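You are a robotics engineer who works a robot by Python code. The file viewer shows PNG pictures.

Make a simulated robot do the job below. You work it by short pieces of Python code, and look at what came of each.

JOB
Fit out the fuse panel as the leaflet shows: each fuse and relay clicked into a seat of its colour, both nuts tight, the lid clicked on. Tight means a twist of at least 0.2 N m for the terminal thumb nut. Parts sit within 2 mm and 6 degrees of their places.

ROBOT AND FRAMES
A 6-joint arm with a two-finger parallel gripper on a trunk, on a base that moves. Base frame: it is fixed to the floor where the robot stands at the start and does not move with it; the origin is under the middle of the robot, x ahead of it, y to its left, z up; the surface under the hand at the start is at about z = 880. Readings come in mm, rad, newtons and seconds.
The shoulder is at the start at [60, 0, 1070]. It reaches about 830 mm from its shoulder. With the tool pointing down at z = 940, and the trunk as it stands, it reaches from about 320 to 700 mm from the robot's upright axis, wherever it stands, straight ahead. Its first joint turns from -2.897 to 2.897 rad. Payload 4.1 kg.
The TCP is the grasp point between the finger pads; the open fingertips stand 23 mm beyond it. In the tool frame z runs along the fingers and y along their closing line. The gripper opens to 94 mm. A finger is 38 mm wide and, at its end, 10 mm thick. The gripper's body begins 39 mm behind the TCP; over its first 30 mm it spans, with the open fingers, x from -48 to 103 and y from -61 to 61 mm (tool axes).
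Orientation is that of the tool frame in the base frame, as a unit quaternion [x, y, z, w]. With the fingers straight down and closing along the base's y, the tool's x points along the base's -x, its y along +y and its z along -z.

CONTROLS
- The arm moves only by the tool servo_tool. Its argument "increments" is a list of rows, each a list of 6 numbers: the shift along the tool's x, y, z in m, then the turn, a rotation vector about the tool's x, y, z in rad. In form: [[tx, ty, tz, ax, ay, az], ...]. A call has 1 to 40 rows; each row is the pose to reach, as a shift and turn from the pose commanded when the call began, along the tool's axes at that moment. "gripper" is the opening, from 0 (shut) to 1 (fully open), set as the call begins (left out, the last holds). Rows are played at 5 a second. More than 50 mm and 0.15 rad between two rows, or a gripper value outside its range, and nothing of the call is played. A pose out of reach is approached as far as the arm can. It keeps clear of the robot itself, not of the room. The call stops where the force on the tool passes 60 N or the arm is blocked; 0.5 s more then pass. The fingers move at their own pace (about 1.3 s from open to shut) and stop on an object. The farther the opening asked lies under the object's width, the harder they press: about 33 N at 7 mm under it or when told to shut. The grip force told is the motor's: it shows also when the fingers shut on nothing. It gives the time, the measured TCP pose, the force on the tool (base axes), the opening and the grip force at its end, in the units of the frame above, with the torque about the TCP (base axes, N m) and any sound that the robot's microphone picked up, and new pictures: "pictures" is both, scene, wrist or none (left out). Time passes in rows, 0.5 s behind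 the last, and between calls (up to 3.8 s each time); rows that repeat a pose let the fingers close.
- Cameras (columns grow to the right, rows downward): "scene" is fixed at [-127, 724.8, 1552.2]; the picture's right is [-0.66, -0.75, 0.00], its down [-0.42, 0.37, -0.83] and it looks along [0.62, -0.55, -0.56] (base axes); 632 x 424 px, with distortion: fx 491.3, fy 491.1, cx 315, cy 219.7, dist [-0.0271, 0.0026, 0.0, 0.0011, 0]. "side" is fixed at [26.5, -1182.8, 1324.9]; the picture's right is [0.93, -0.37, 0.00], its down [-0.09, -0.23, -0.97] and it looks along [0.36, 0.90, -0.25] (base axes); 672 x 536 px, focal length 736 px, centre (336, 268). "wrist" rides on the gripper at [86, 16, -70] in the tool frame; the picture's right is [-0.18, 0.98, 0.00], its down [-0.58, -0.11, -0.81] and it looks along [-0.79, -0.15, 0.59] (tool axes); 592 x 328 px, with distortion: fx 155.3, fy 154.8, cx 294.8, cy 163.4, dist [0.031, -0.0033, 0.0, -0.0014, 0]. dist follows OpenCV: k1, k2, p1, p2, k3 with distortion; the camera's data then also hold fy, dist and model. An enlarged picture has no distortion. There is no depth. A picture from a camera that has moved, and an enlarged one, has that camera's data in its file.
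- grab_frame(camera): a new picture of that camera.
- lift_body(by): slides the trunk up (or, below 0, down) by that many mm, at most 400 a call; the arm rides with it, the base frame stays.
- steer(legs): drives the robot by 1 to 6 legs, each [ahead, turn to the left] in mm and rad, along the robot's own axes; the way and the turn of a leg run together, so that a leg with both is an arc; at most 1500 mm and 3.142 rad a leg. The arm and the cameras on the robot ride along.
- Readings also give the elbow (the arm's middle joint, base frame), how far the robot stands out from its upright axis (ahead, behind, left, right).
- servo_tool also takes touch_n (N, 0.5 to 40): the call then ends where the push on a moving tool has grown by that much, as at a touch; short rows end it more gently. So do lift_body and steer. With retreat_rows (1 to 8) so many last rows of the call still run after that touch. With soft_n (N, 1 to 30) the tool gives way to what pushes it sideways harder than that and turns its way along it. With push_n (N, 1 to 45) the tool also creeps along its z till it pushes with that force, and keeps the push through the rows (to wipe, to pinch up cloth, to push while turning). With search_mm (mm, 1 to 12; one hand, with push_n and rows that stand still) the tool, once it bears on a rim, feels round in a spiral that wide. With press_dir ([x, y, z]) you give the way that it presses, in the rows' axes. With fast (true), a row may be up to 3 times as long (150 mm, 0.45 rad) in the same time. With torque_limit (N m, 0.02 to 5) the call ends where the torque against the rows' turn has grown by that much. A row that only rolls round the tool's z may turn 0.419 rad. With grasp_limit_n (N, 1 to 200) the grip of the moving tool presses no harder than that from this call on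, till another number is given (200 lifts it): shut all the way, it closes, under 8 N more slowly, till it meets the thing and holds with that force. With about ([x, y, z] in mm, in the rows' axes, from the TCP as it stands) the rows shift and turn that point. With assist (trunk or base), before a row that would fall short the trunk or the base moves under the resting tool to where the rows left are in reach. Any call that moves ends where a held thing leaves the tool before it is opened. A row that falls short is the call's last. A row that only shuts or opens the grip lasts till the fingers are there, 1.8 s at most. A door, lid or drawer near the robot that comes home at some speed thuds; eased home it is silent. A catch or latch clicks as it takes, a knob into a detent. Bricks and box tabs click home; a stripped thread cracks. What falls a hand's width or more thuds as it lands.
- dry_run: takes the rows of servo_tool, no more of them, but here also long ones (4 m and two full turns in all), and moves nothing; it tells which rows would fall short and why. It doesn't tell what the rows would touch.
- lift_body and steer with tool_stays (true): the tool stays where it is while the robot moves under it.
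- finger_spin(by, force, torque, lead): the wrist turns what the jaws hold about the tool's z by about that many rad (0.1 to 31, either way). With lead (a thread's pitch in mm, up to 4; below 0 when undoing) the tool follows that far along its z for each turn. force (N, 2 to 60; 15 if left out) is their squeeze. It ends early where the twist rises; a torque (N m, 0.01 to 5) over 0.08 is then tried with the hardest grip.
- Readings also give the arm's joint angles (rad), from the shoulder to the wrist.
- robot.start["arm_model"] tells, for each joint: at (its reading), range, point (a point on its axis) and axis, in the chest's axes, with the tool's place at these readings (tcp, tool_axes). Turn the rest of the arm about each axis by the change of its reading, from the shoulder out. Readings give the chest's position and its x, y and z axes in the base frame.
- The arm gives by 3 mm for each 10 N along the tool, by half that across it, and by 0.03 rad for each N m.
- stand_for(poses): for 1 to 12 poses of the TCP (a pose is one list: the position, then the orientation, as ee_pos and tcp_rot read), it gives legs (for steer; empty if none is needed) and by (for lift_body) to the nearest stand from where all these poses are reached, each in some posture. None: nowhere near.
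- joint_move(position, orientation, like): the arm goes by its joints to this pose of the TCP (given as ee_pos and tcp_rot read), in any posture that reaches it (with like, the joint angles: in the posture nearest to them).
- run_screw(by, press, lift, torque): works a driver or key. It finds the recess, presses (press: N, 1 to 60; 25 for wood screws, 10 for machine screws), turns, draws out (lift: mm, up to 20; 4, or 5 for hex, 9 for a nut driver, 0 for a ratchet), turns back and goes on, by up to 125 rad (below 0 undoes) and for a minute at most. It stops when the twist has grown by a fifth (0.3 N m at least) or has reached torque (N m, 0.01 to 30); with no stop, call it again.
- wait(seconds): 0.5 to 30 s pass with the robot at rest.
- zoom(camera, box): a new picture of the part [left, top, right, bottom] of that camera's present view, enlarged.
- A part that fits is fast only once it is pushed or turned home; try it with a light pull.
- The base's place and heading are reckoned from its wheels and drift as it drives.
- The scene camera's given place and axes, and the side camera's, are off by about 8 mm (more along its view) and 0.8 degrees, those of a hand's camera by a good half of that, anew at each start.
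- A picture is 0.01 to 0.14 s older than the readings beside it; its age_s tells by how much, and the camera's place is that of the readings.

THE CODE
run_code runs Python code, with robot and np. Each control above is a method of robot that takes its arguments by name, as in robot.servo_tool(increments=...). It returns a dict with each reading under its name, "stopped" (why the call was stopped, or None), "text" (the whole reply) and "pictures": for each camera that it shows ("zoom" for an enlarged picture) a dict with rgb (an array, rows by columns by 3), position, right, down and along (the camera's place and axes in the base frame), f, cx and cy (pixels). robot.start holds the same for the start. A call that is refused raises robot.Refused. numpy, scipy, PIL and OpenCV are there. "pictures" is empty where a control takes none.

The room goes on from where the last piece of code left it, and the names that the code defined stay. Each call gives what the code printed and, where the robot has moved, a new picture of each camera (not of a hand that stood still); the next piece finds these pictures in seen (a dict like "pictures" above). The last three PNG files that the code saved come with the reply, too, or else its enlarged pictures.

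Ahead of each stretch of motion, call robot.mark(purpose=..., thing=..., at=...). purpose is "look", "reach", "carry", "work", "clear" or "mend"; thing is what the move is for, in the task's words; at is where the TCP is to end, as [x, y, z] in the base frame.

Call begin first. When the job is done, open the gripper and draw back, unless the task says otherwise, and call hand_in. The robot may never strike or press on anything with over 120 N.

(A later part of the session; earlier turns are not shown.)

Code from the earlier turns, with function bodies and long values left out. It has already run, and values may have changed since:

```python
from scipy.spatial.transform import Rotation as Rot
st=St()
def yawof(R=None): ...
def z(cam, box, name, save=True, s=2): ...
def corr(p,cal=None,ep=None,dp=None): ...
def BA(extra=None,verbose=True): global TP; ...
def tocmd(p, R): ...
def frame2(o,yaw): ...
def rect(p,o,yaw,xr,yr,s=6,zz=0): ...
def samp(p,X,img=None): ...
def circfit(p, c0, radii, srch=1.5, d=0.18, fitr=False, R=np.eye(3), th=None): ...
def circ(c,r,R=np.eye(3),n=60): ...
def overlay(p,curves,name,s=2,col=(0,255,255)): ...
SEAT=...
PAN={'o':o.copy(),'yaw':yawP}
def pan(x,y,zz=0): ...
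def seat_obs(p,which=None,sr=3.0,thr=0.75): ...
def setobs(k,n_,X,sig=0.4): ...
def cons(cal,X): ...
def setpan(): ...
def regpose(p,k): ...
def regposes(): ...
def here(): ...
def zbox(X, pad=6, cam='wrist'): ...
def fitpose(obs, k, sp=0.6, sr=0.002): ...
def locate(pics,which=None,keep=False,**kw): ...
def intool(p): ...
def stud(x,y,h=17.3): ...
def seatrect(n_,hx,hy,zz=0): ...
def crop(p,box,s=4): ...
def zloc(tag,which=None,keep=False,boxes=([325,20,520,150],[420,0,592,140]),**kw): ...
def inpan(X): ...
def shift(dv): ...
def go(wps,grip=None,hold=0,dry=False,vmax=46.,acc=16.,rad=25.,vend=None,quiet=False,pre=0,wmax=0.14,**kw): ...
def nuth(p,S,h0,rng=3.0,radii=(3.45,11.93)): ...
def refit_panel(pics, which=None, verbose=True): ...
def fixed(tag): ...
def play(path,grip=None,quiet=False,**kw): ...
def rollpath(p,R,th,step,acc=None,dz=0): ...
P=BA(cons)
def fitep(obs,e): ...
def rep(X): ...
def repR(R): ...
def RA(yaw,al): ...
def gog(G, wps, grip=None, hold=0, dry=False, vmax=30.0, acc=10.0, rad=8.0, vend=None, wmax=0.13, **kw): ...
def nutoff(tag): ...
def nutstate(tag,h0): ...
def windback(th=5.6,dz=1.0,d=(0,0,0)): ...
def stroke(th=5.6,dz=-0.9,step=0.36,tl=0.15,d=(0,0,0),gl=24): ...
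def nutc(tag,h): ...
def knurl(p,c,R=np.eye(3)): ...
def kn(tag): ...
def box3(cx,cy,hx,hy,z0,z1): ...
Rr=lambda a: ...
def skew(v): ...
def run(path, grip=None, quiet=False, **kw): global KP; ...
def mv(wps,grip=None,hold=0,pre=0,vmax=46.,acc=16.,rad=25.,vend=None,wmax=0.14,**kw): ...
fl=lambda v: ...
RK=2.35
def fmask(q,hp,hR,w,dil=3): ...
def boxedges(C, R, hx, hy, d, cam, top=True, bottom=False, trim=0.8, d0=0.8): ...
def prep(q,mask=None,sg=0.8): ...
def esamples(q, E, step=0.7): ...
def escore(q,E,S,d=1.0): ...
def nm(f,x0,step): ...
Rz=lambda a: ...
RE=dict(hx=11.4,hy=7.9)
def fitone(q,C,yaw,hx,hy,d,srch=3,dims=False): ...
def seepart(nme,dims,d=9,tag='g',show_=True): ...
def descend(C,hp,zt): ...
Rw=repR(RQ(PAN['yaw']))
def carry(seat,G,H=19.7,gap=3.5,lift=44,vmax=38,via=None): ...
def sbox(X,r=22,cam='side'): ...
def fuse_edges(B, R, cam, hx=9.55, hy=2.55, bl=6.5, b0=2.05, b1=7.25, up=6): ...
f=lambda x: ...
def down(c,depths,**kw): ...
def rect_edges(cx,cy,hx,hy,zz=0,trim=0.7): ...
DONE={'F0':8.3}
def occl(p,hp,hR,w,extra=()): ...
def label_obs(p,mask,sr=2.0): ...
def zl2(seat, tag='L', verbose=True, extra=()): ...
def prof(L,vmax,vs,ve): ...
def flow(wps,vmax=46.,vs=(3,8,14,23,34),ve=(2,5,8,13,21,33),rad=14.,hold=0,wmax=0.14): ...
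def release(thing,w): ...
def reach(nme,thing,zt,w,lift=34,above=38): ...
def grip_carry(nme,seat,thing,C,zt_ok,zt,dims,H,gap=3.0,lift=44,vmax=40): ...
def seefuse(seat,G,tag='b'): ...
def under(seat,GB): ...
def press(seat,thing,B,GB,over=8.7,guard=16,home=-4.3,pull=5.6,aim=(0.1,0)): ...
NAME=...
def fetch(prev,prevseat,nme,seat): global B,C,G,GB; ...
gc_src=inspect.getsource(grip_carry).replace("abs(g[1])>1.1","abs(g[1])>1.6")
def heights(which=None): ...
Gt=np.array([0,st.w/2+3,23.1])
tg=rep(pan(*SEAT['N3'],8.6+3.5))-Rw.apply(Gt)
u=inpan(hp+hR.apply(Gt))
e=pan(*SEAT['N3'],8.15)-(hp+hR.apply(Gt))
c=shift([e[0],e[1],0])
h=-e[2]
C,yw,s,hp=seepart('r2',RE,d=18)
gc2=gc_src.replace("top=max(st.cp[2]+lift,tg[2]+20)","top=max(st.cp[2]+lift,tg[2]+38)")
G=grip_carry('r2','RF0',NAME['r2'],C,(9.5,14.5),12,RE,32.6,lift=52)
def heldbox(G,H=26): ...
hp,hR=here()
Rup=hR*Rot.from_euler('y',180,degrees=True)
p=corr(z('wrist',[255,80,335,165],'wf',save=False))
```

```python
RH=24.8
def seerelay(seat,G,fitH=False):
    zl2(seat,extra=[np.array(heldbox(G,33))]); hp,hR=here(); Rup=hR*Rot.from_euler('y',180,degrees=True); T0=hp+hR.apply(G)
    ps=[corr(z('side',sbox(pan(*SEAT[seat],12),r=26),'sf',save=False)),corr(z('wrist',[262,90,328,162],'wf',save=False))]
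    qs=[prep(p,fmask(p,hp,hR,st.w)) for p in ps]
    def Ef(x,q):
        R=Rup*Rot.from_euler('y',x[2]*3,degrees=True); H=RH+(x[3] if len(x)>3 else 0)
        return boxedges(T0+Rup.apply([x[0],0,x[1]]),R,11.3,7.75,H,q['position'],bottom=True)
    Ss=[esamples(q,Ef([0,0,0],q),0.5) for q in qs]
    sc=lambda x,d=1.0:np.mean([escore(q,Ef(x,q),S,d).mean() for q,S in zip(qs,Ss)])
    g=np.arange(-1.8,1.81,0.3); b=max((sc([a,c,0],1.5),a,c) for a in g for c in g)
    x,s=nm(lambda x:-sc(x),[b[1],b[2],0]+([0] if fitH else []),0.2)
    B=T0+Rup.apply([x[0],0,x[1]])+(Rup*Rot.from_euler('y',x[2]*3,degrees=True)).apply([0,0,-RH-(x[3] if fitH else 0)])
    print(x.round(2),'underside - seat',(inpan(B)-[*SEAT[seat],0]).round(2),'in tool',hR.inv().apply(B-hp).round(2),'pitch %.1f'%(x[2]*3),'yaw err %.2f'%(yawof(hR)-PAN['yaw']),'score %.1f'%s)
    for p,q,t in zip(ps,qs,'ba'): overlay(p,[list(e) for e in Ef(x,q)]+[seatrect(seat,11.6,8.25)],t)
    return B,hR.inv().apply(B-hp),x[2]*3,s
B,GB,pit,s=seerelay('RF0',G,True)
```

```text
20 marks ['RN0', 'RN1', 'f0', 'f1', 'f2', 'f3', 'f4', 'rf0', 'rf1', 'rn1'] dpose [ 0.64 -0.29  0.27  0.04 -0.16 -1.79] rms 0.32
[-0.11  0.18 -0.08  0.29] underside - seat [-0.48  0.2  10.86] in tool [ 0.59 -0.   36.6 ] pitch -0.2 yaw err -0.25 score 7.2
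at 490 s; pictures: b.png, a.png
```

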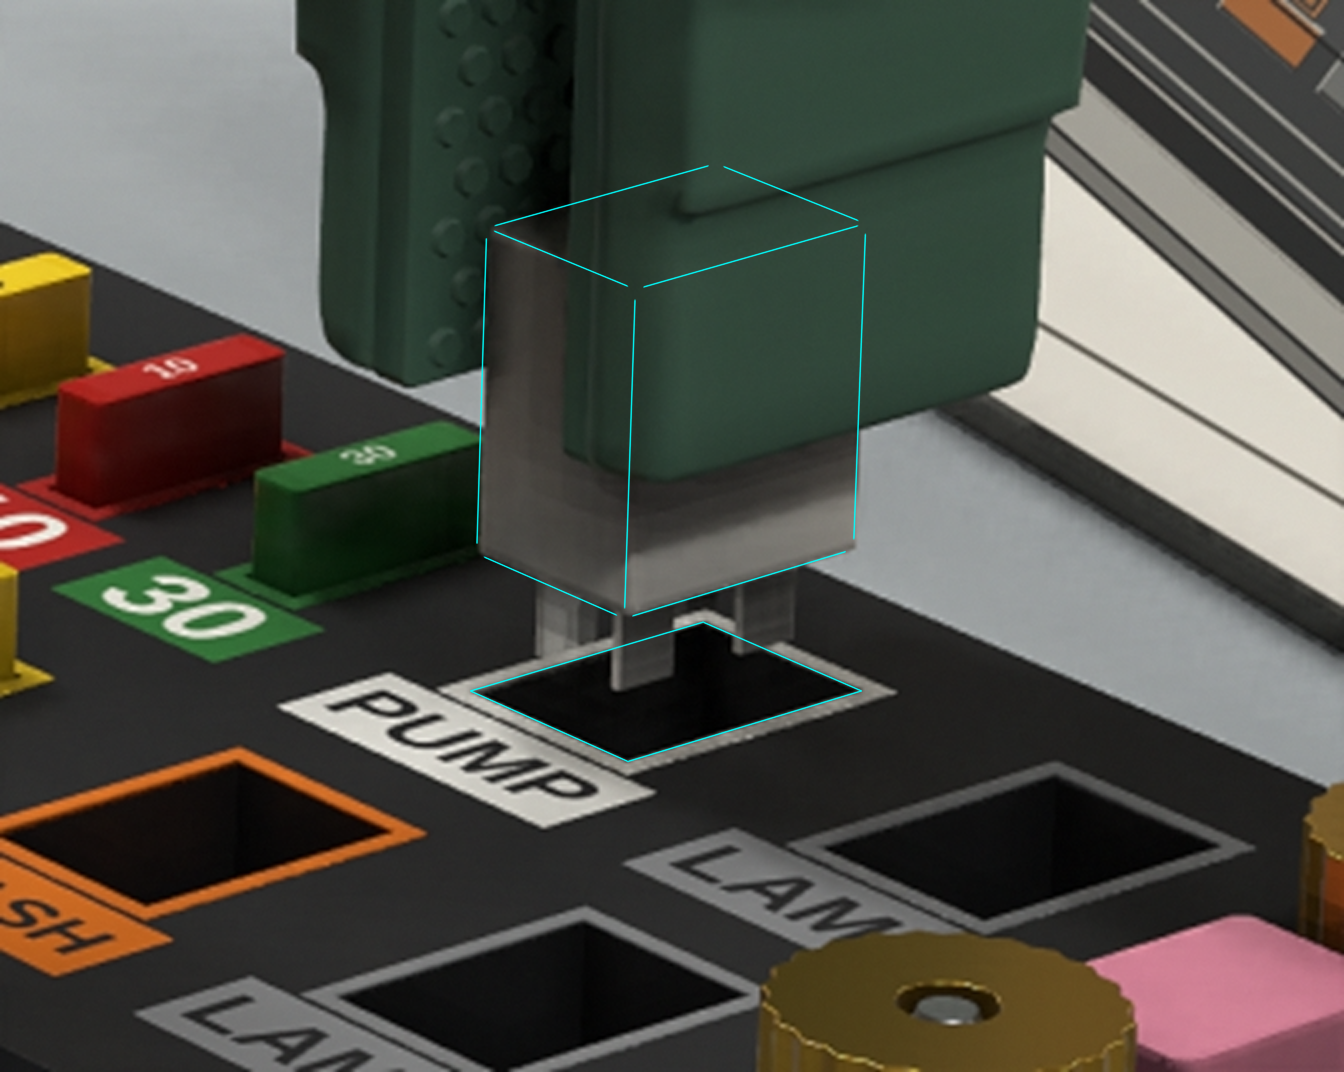

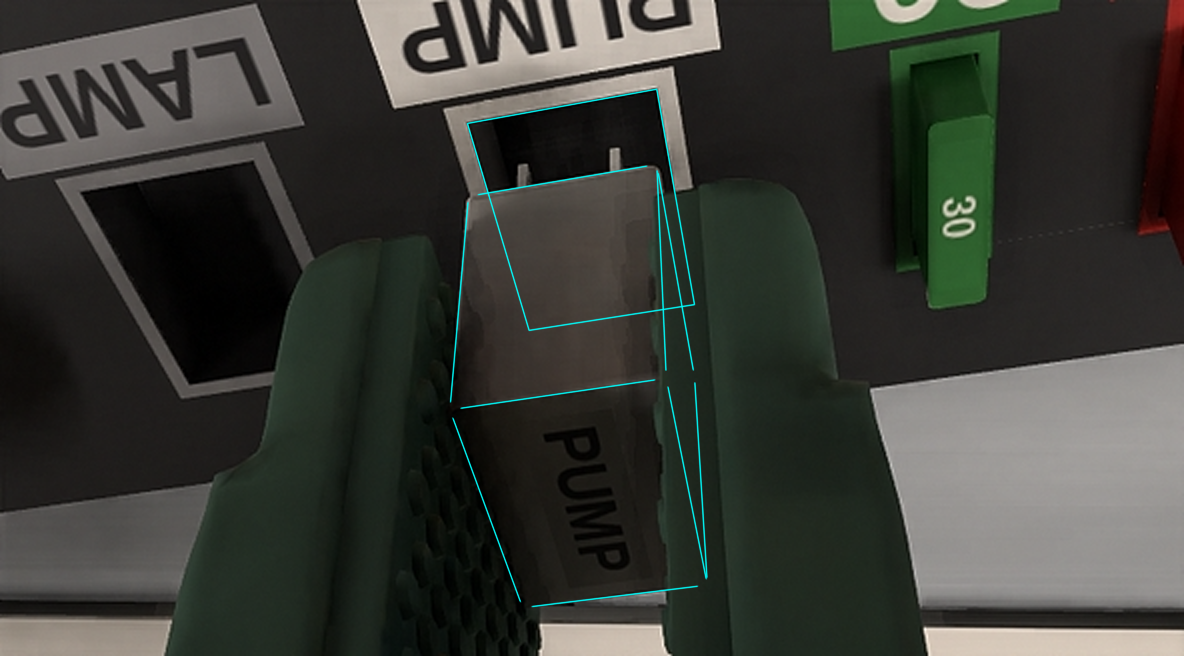

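```python
RH=25.1
ok=press('RF0',NAME['r2'],B,GB,over=10.3,guard=18,home=-6.0 if False else -30,aim=(0.05,0)) if False else None
e=pan(SEAT['RF0'][0]+.05,SEAT['RF0'][1],0)-B; c=shift([e[0],e[1],0]); h=-e[2]
robot.mark(purpose='work',thing=NAME['r2'],at=fl(st.p+e-[0,0,6]))
ds=list(np.cumsum(prof(h-0.3,3.2,(1.5,2.6),(1.6,2.3))))+list(h+np.arange(1.2,10.3,1.5))
r=down(c,ds,touch_n=18); u=under('RF0',GB)
z('side',sbox(pan(*SEAT['RF0'],10),r=26),'b')
```

```text
t 492.5 p [554.9, -280.1, 944.8] yaw 14.25 tilt [ 0.26 -0.2 ] F [-1.3, -0.1, 12.3] T [0.06, 0.03, -0.01] w 14.9 gf 32.6 stop None {"joints allow a turn about the tool's z of": [3.84, -1.92], 'heard': 'snap'}
   meas-cmd [1.16 0.89 6.54] [-0.21 -0.24 -0.19] q6 -0.941
   underside - seat [-0.19  0.08 -3.45]
at 493 s; pictures: scene, wrist, side, b.png
```

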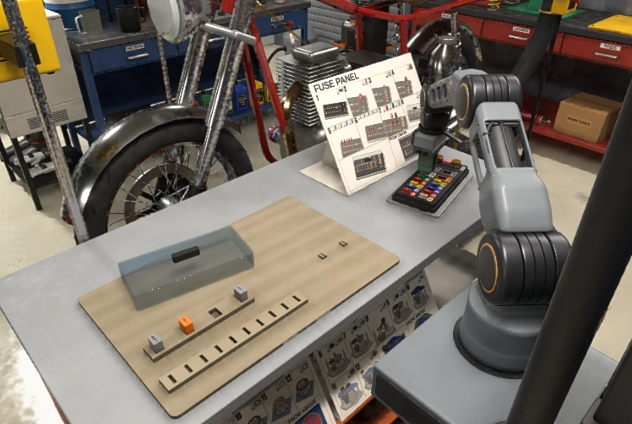

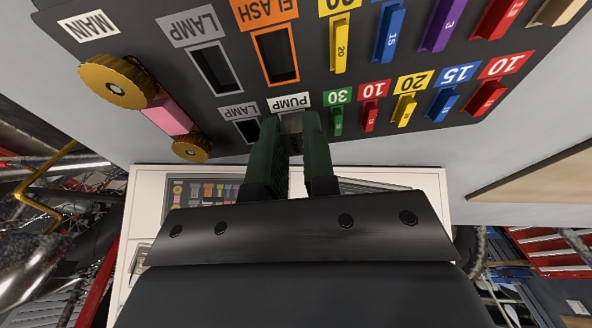

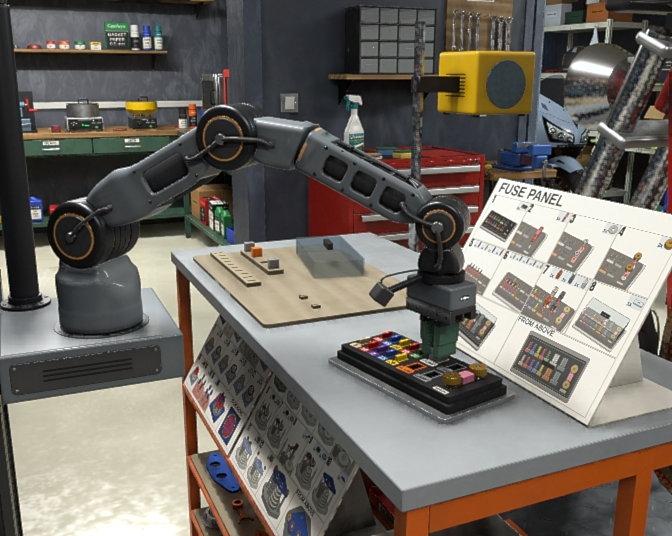

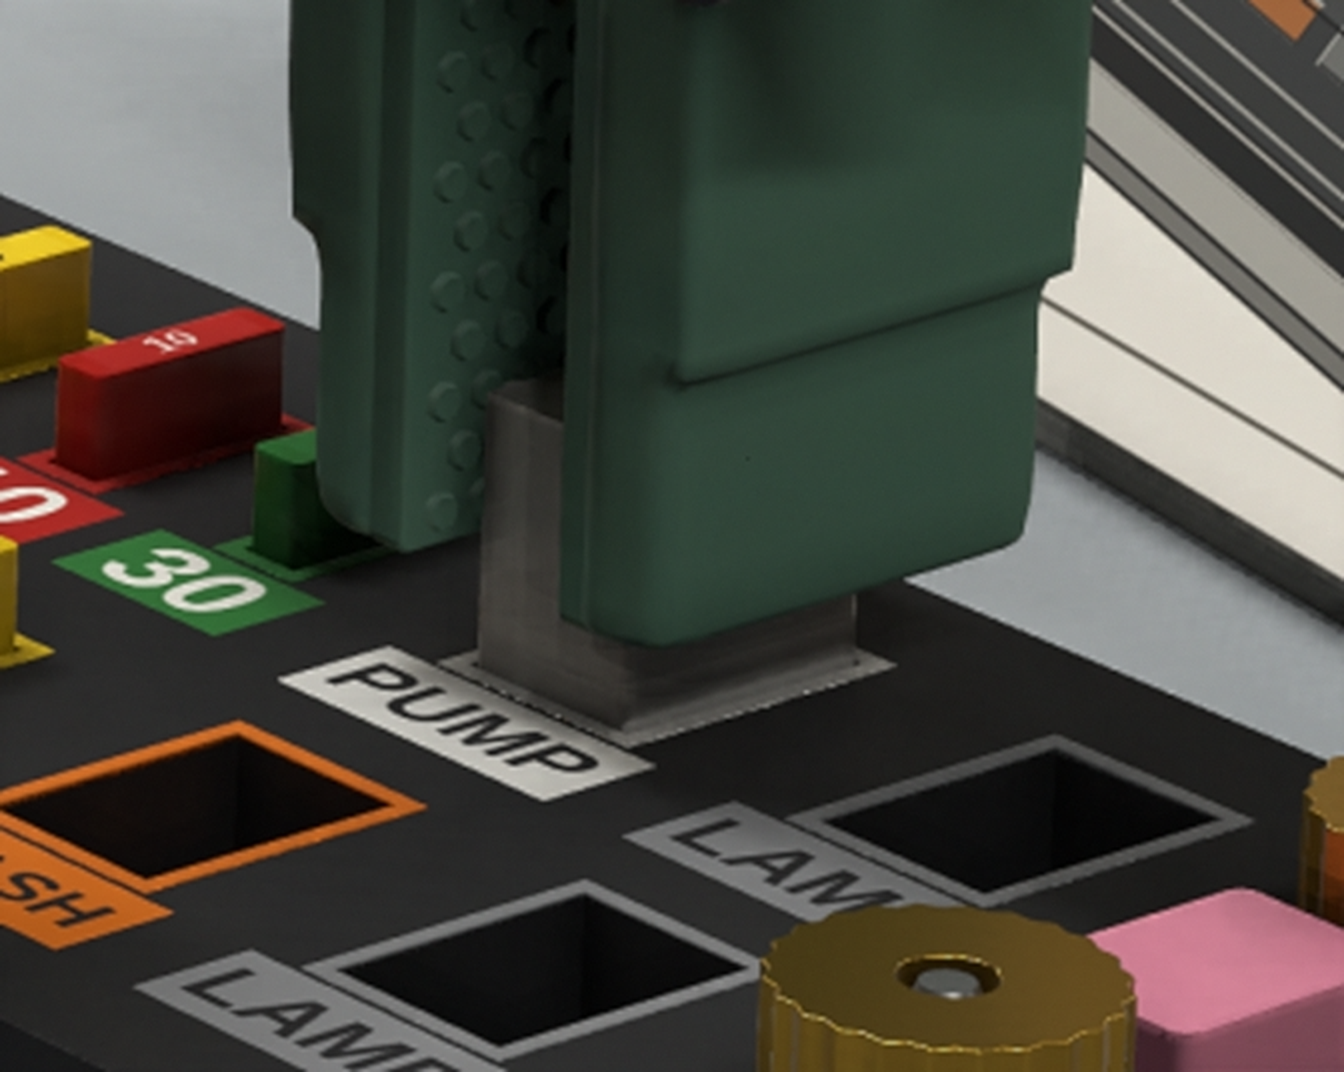

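```python
r=down(st.cp.copy(),[1.3,2.6]); u=under('RF0',GB)
pl=(st.F[2]+3.0)*0.54; print(pl)
if st.F[2]>13:
    r=down(st.cp.copy(),[-pl*.3,-pl*.6,-pl*.85,-pl,-pl]); u=under('RF0',GB)
z('side',sbox(pan(*SEAT['RF0'],10),r=26),'b')
```

```text
t 493.1 p [554.8, -280.0, 944.7] yaw 14.37 tilt [ 0.5  -0.28] F [-1.4, 0.8, 17.5] T [0.04, 0.08, 0.0] w 14.9 gf 33.3 stop None {"joints allow a turn about the tool's z of": [3.84, -1.92]}
   meas-cmd [1.06 0.99 9.04] [-0.29 -0.49 -0.07] q6 -0.941
   underside - seat [-0.19  0.07 -3.53]
11.07
t 494.2 p [555.0, -280.2, 944.8] yaw 14.25 tilt [0.11 0.01] F [-0.1, 0.0, -4.6] T [0.0, 0.0, 0.01] w 14.9 gf 33.8 stop None {"joints allow a turn about the tool's z of": [3.84, -1.92]}
   meas-cmd [ 1.26  0.79 -1.93] [ 0.01 -0.1  -0.19] q6 -0.941
   underside - seat [-0.17  0.06 -3.5 ]
at 494 s; pictures: scene, wrist, side, b.png
```

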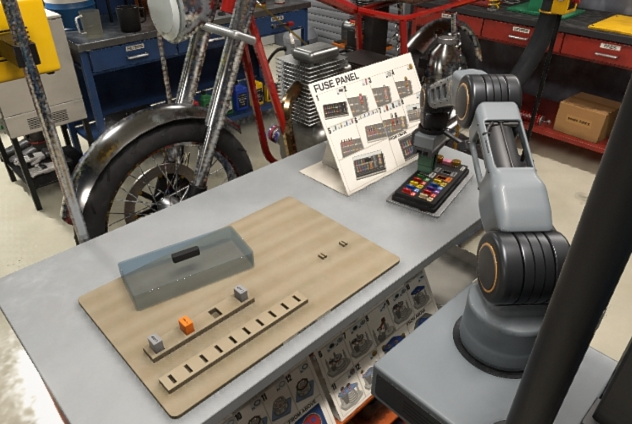

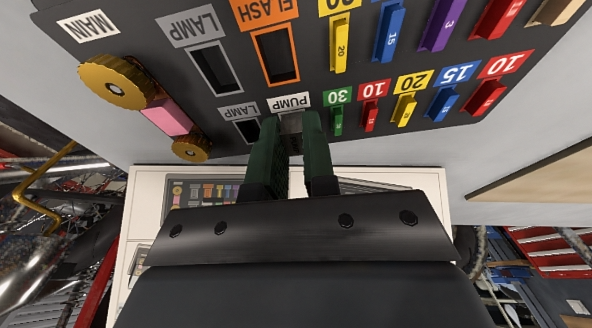

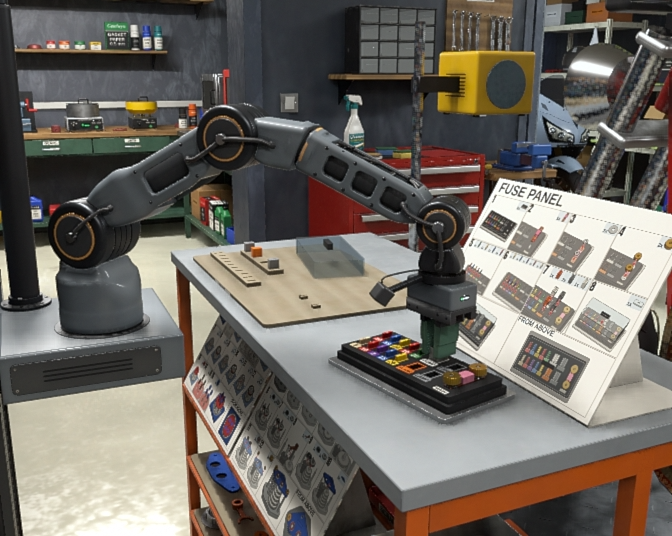

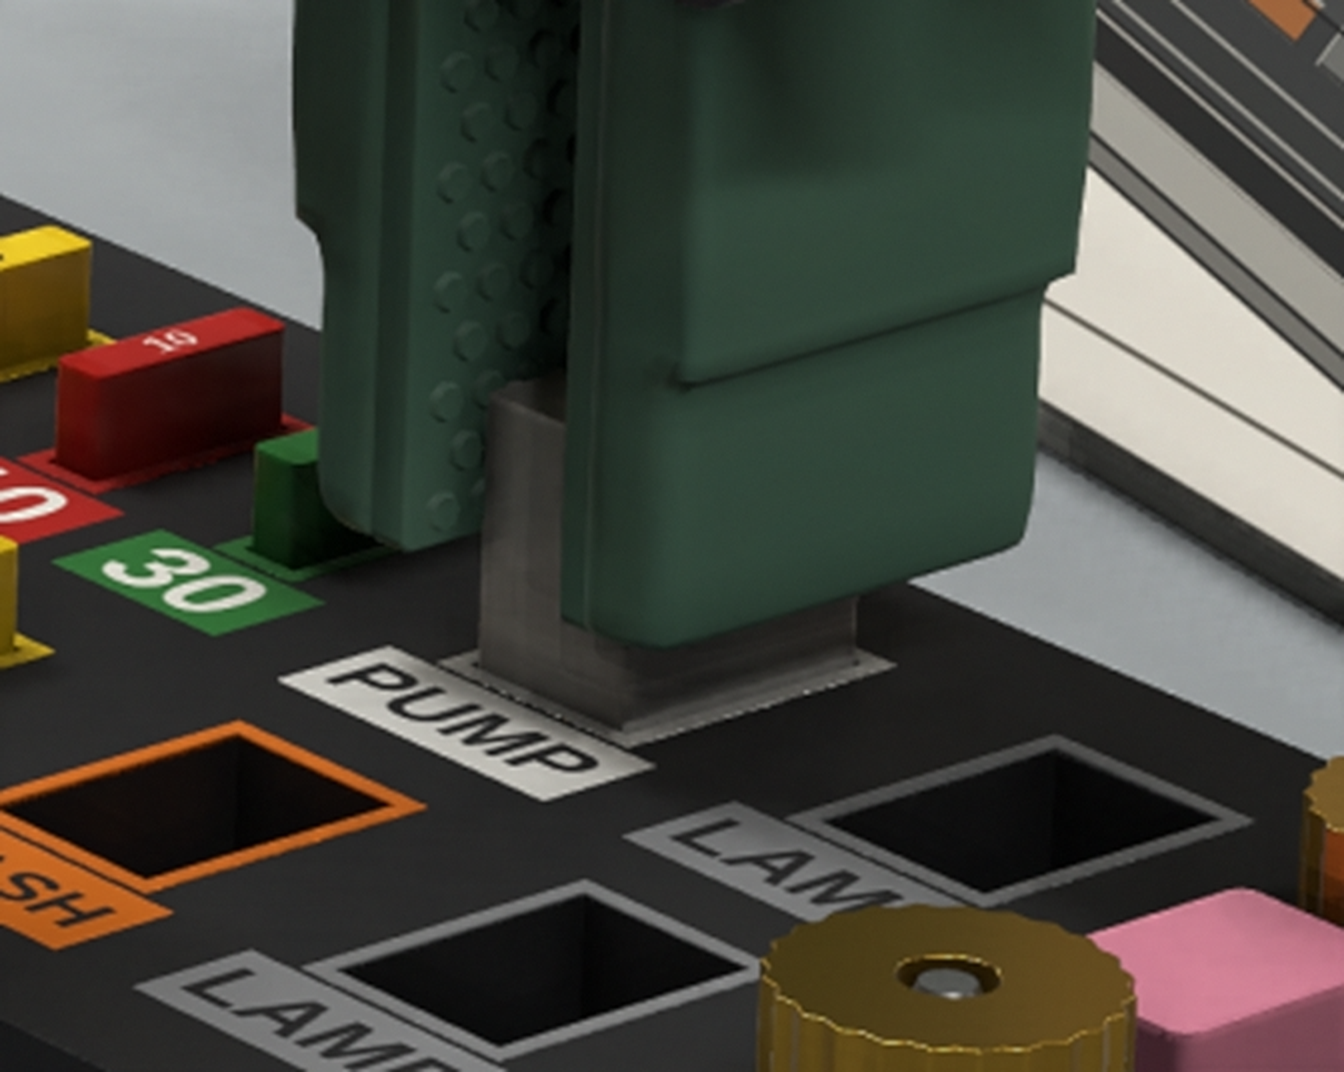

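```python
def fetchr(prev,prevseat,nme,seat):
    global C,G,B,GB
    DONE[prevseat]=21.6
    release(NAME[prev],25); assert 22<st.w<29.5
    r=reach(nme,NAME[nme],11.5,25,lift=44,above=46); assert not r['stopped'] and np.abs(st.F).max()<3
    C,yw,s,hp=seepart(nme,RE,d=18); assert s>4.5 and abs(yw-RK)<2.5 and np.linalg.norm(C-P[nme])<2.2
    G=grip_carry(nme,seat,NAME[nme],C,(9,14.5),12,RE,32.6,lift=52); assert not st.r['stopped'] and st.w>13
    B,GB,pit,s=seerelay(seat,G)
    return s>4.5 and abs(pit)<2 and np.abs(GB-G-[0,0,RH]).max()<1.5
def pressr(seat,thing):
    e=pan(*SEAT[seat],0)-B; c=shift([e[0],e[1],0]); h=-e[2]
    robot.mark(purpose='work',thing=thing,at=fl(st.p+e-[0,0,3.5]))
    ds=list(np.cumsum(prof(h-0.3,3.2,(1.5,2.6),(1.6,2.3))))+list(h+np.arange(1.2,10.3,1.5))
    r=down(c,ds,touch_n=20); u=under(seat,GB)
    if not(r.get('heard') and u[2]<-2.9) or r['stopped']: return False
    pl=(st.F[2]+3.0)*0.5
    r=down(st.cp.copy(),[-pl*.3,-pl*.65,-pl,-pl]); u2=under(seat,GB)
    return bool(u2[2]<u[2]+0.25 and st.F[2]<-1.2 and not r.get('heard'))
print(fetchr('r2','RF0','r3','RF1'))
```

```text
t 495.4 p [555.1, -280.3, 944.9] yaw 14.25 tilt [0.23 0.03] F [0.4, 1.0, 0.6] T [0.02, -0.01, -0.03] w 24.8 gf 0.0 stop None {'mean force': [-0.16, 0.28, -0.07], "joints allow a turn about the tool's z of": [3.84, -1.92]}
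   meas-cmd [ 1.36  0.69 -1.83] [ 0.02 -0.22 -0.19] q6 -0.941
t 500.7 p [491.4, 364.3, 934.8] yaw 2.29 tilt [-0.23  0.11] F [0.5, -0.1, -0.4] T [0.04, -0.01, -0.02] w 24.8 gf 0.1 stop None {"joints allow a turn about the tool's z of": [2.443, -3.491]}
   meas-cmd [ 0.95 -0.06  1.75] [ 0.11  0.23 -0.13] q6 0.559
r3 seen off [-0.28  0.23  0.  ] yaw 2.37 score 5.5 169 in tool [-0.18  0.57 13.12]
t 501.6 p [491.2, 364.8, 935.0] yaw 2.29 tilt [-0.23  0.11] F [0.2, 0.0, 0.2] T [0.01, -0.01, 0.03] w 14.6 gf 32.2 stop None {'mean force': [0.1, 0.04, 0.21], "joints allow a turn about the tool's z of": [2.443, -3.491]}
   meas-cmd [0.37 0.45 1.25] [ 0.09  0.22 -0.12] q6 0.56
t 507.6 p [561.7, -315.9, 962.0] yaw 14.48 tilt [-0.24  0.08] F [-0.3, -0.6, -1.0] T [0.0, 0.02, 0.0] w 14.6 gf 32.7 stop None {"joints allow a turn about the tool's z of": [3.84, -1.92]}
   meas-cmd [0.01 0.01 1.07] [0.08 0.24 0.03] q6 -0.983
16 marks ['RN1', 'f0', 'f1', 'f2', 'f3', 'f4', 'rf0', 'rf1'] dpose [ 0.08 -0.46  0.01 -0.58 -0.45 -0.89] rms 0.26
[-0.47  0.49 -0.19] underside - seat [-1.08 -0.09 11.56] in tool [ 0.03  0.   37.73] pitch -0.6 yaw err 0.12 score 5.7
True
at 508 s; pictures: scene, wrist, side, g.png, b.png, a.png
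```

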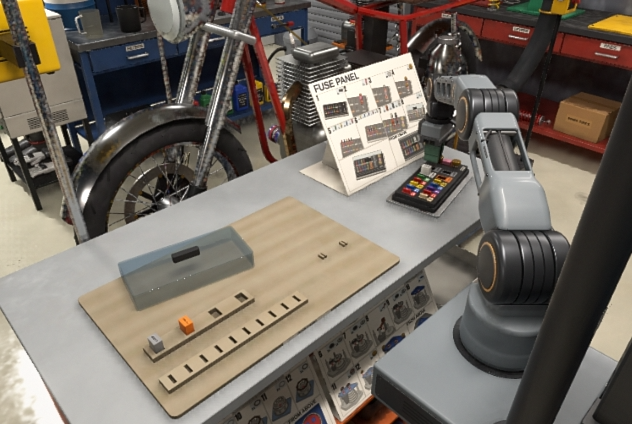

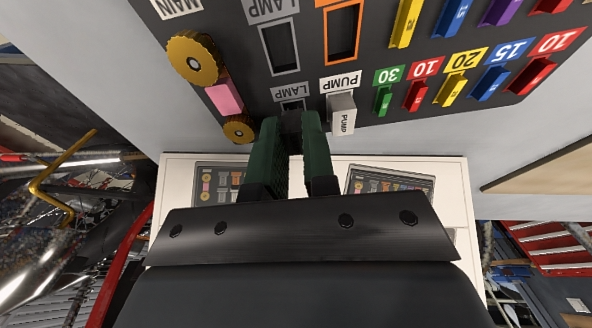

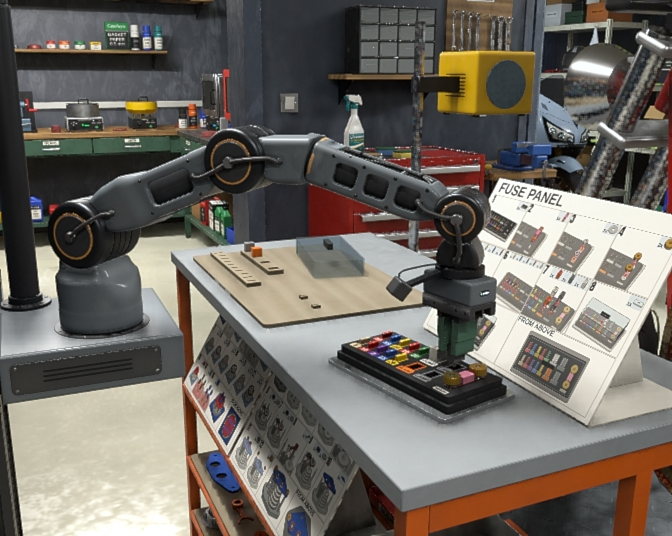

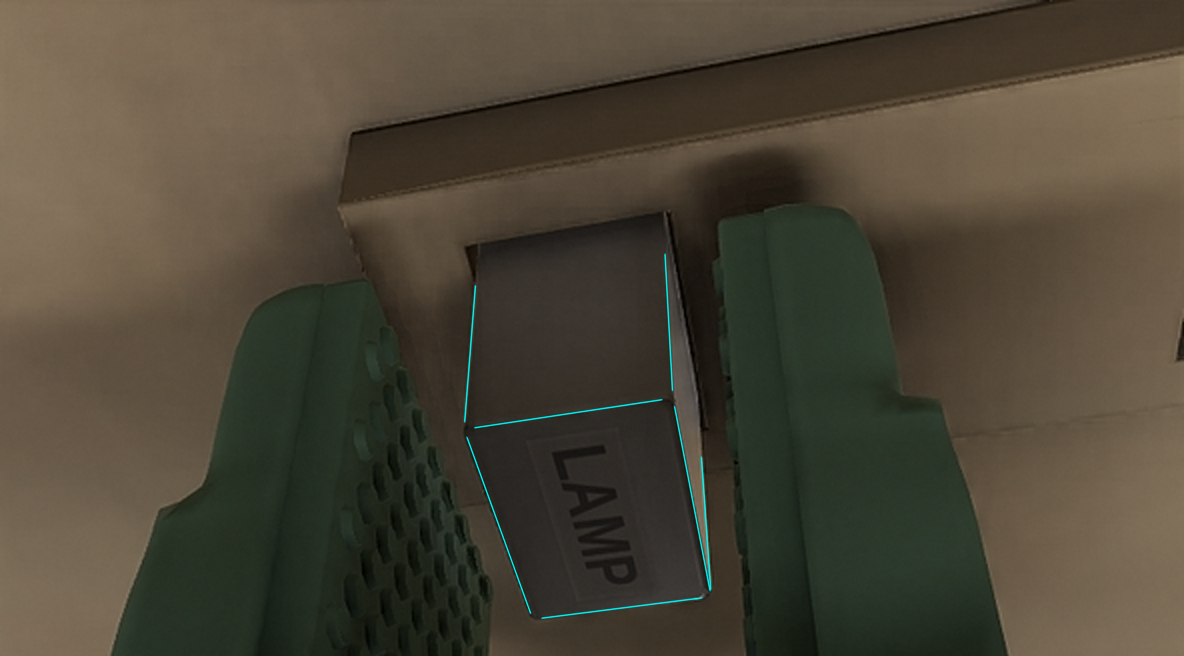

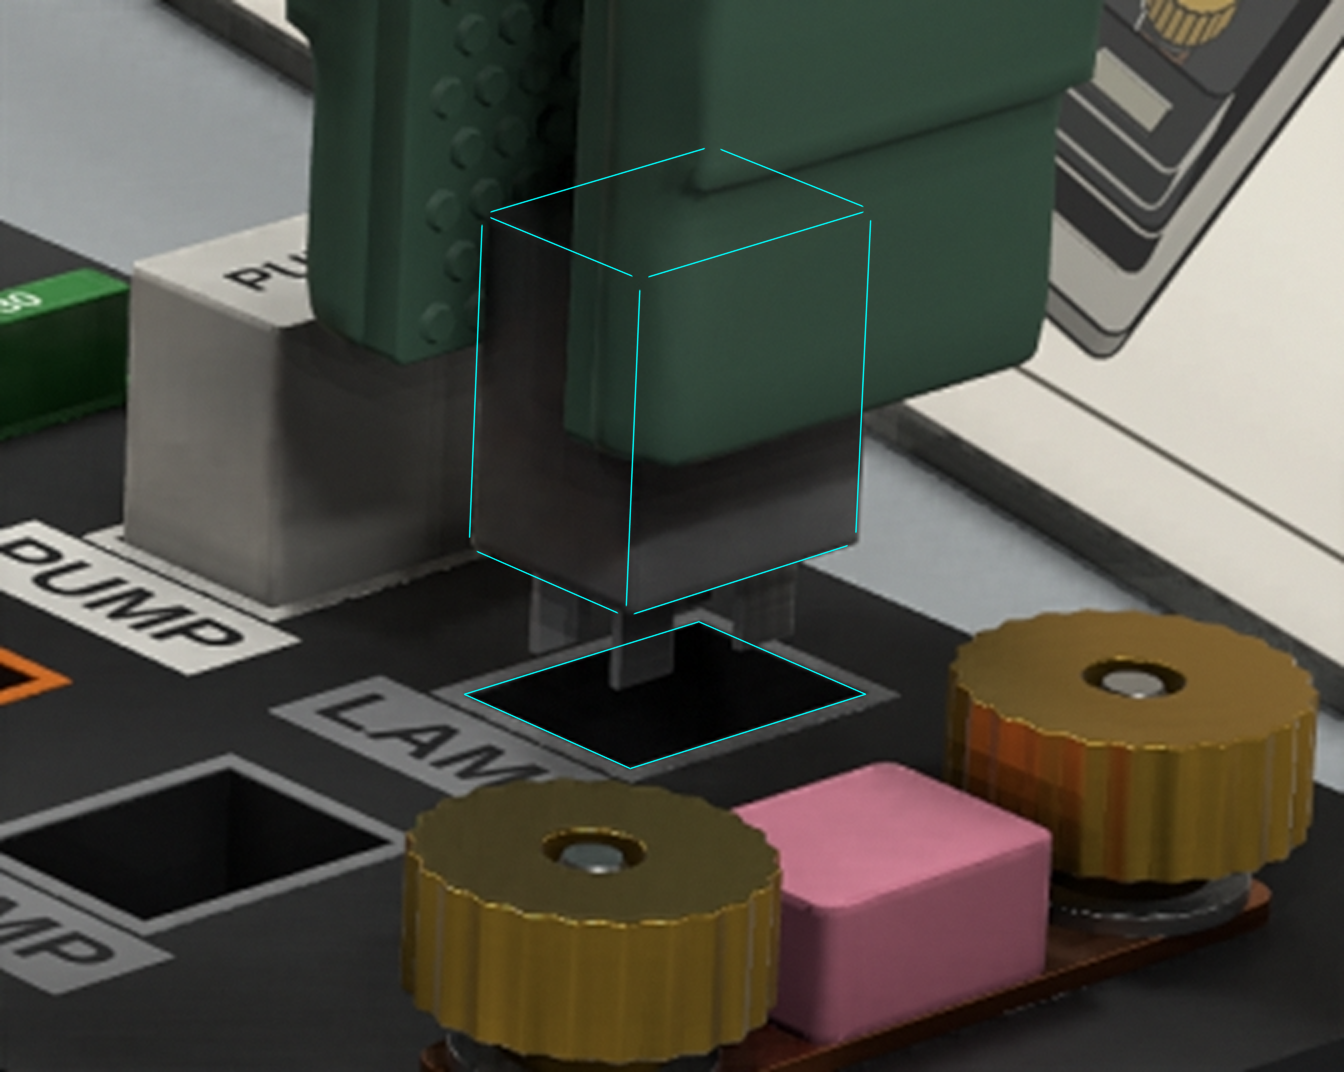

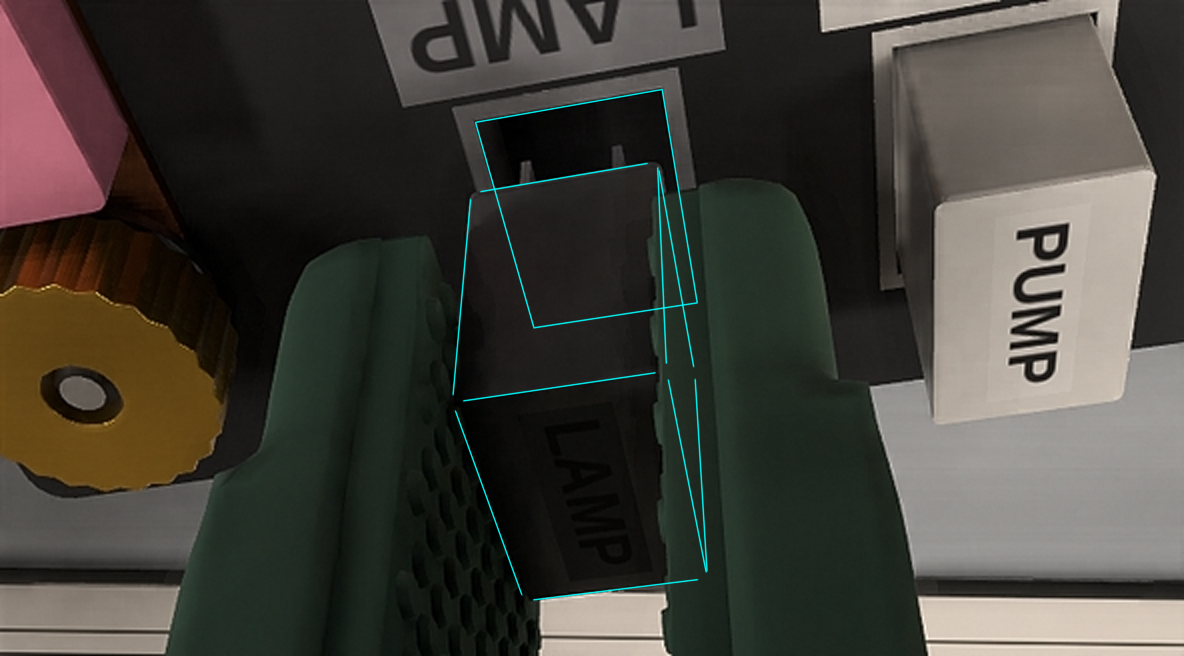

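```python
ok=pressr('RF1',NAME['r3']); print(ok)
if ok: print(fetchr('r3','RF1','r1','RN0'))
else: z('side',sbox(pan(*SEAT['RF1'],10),r=26),'b')
```

```text
t 510.4 p [562.7, -315.2, 946.3] yaw 14.59 tilt [ 0.14 -0.21] F [-0.9, 0.9, 13.1] T [0.01, 0.08, 0.02] w 14.6 gf 32.8 stop None {"joints allow a turn about the tool's z of": [3.84, -1.92], 'heard': 'snap'}
   meas-cmd [-0.02  0.34  6.76] [-0.2  -0.15  0.14] q6 -0.981
   underside - seat [-0.1  -0.03 -3.5 ]
t 511.3 p [562.9, -315.3, 946.3] yaw 14.59 tilt [-0.23 -0.03] F [0.6, 0.7, -1.8] T [-0.06, 0.02, 0.02] w 14.6 gf 33.0 stop None {"joints allow a turn about the tool's z of": [3.84, -1.92]}
   meas-cmd [ 0.18  0.24 -1.29] [-0.02  0.22  0.14] q6 -0.979
   underside - seat [-0.09 -0.03 -3.5 ]
True
t 512.1 p [562.5, -315.0, 947.5] yaw 14.59 tilt [-0.23 -0.03] F [-0.1, -0.2, 0.6] T [-0.01, -0.01, 0.02] w 24.7 gf 0.1 stop None {'mean force': [-0.76, -0.37, -1.3], "joints allow a turn about the tool's z of": [3.84, -1.92]}
   meas-cmd [-0.22  0.54 -0.09] [-0.02  0.22  0.14] q6 -0.977
t 517.8 p [484.3, 485.5, 932.2] yaw 2.75 tilt [-0.11 -0.  ] F [-0.7, 0.4, 0.6] T [-0.03, -0.01, 0.01] w 24.7 gf 0.1 stop None {"joints allow a turn about the tool's z of": [2.269, -3.665]}
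   meas-cmd [-0.85  1.32 -0.83] [-0.    0.11  0.32] q6 0.744
r1 seen off [1.35 0.53 0.  ] yaw 2.38 score 7.5 121 in tool [-2.23 -0.43 10.62]
t 519.4 p [483.5, 485.8, 932.4] yaw 2.18 tilt [-0.11 -0.  ] F [-0.6, -0.8, 0.1] T [0.0, -0.03, -0.02] w 14.8 gf 33.1 stop None {'mean force': [-0.07, 0.21, -0.08], "joints allow a turn about the tool's z of": [2.269, -3.665]}
   meas-cmd [-1.25  1.2  -0.28] [ 0.01  0.11 -0.27] q6 0.752
t 525.7 p [505.7, -292.5, 958.7] yaw 14.36 tilt [0.09 0.24] F [-0.5, -0.6, -0.2] T [0.03, 0.0, -0.02] w 14.8 gf 33.5 stop None {"joints allow a turn about the tool's z of": [4.014, -1.92]}
   meas-cmd [-0.48  0.54  0.26] [ 0.24 -0.08 -0.08] q6 -1.018
15 marks ['f0', 'f1', 'f2', 'f3', 'f4', 'n0', 'n1', 'n2', 'n3', 'n4', 'rn0', 'rn1'] dpose [-0.56 -0.62  0.2  -1.32  0.44  0.07] rms 0.24
[-0.81  0.14 -0.11] underside - seat [-2.23 -0.04 11.92] in tool [-1.56 -0.   35.58] pitch -0.3 yaw err -0.10 score 6.6
True
at 526 s; pictures: scene, wrist, side, g.png, b.png, a.png
```

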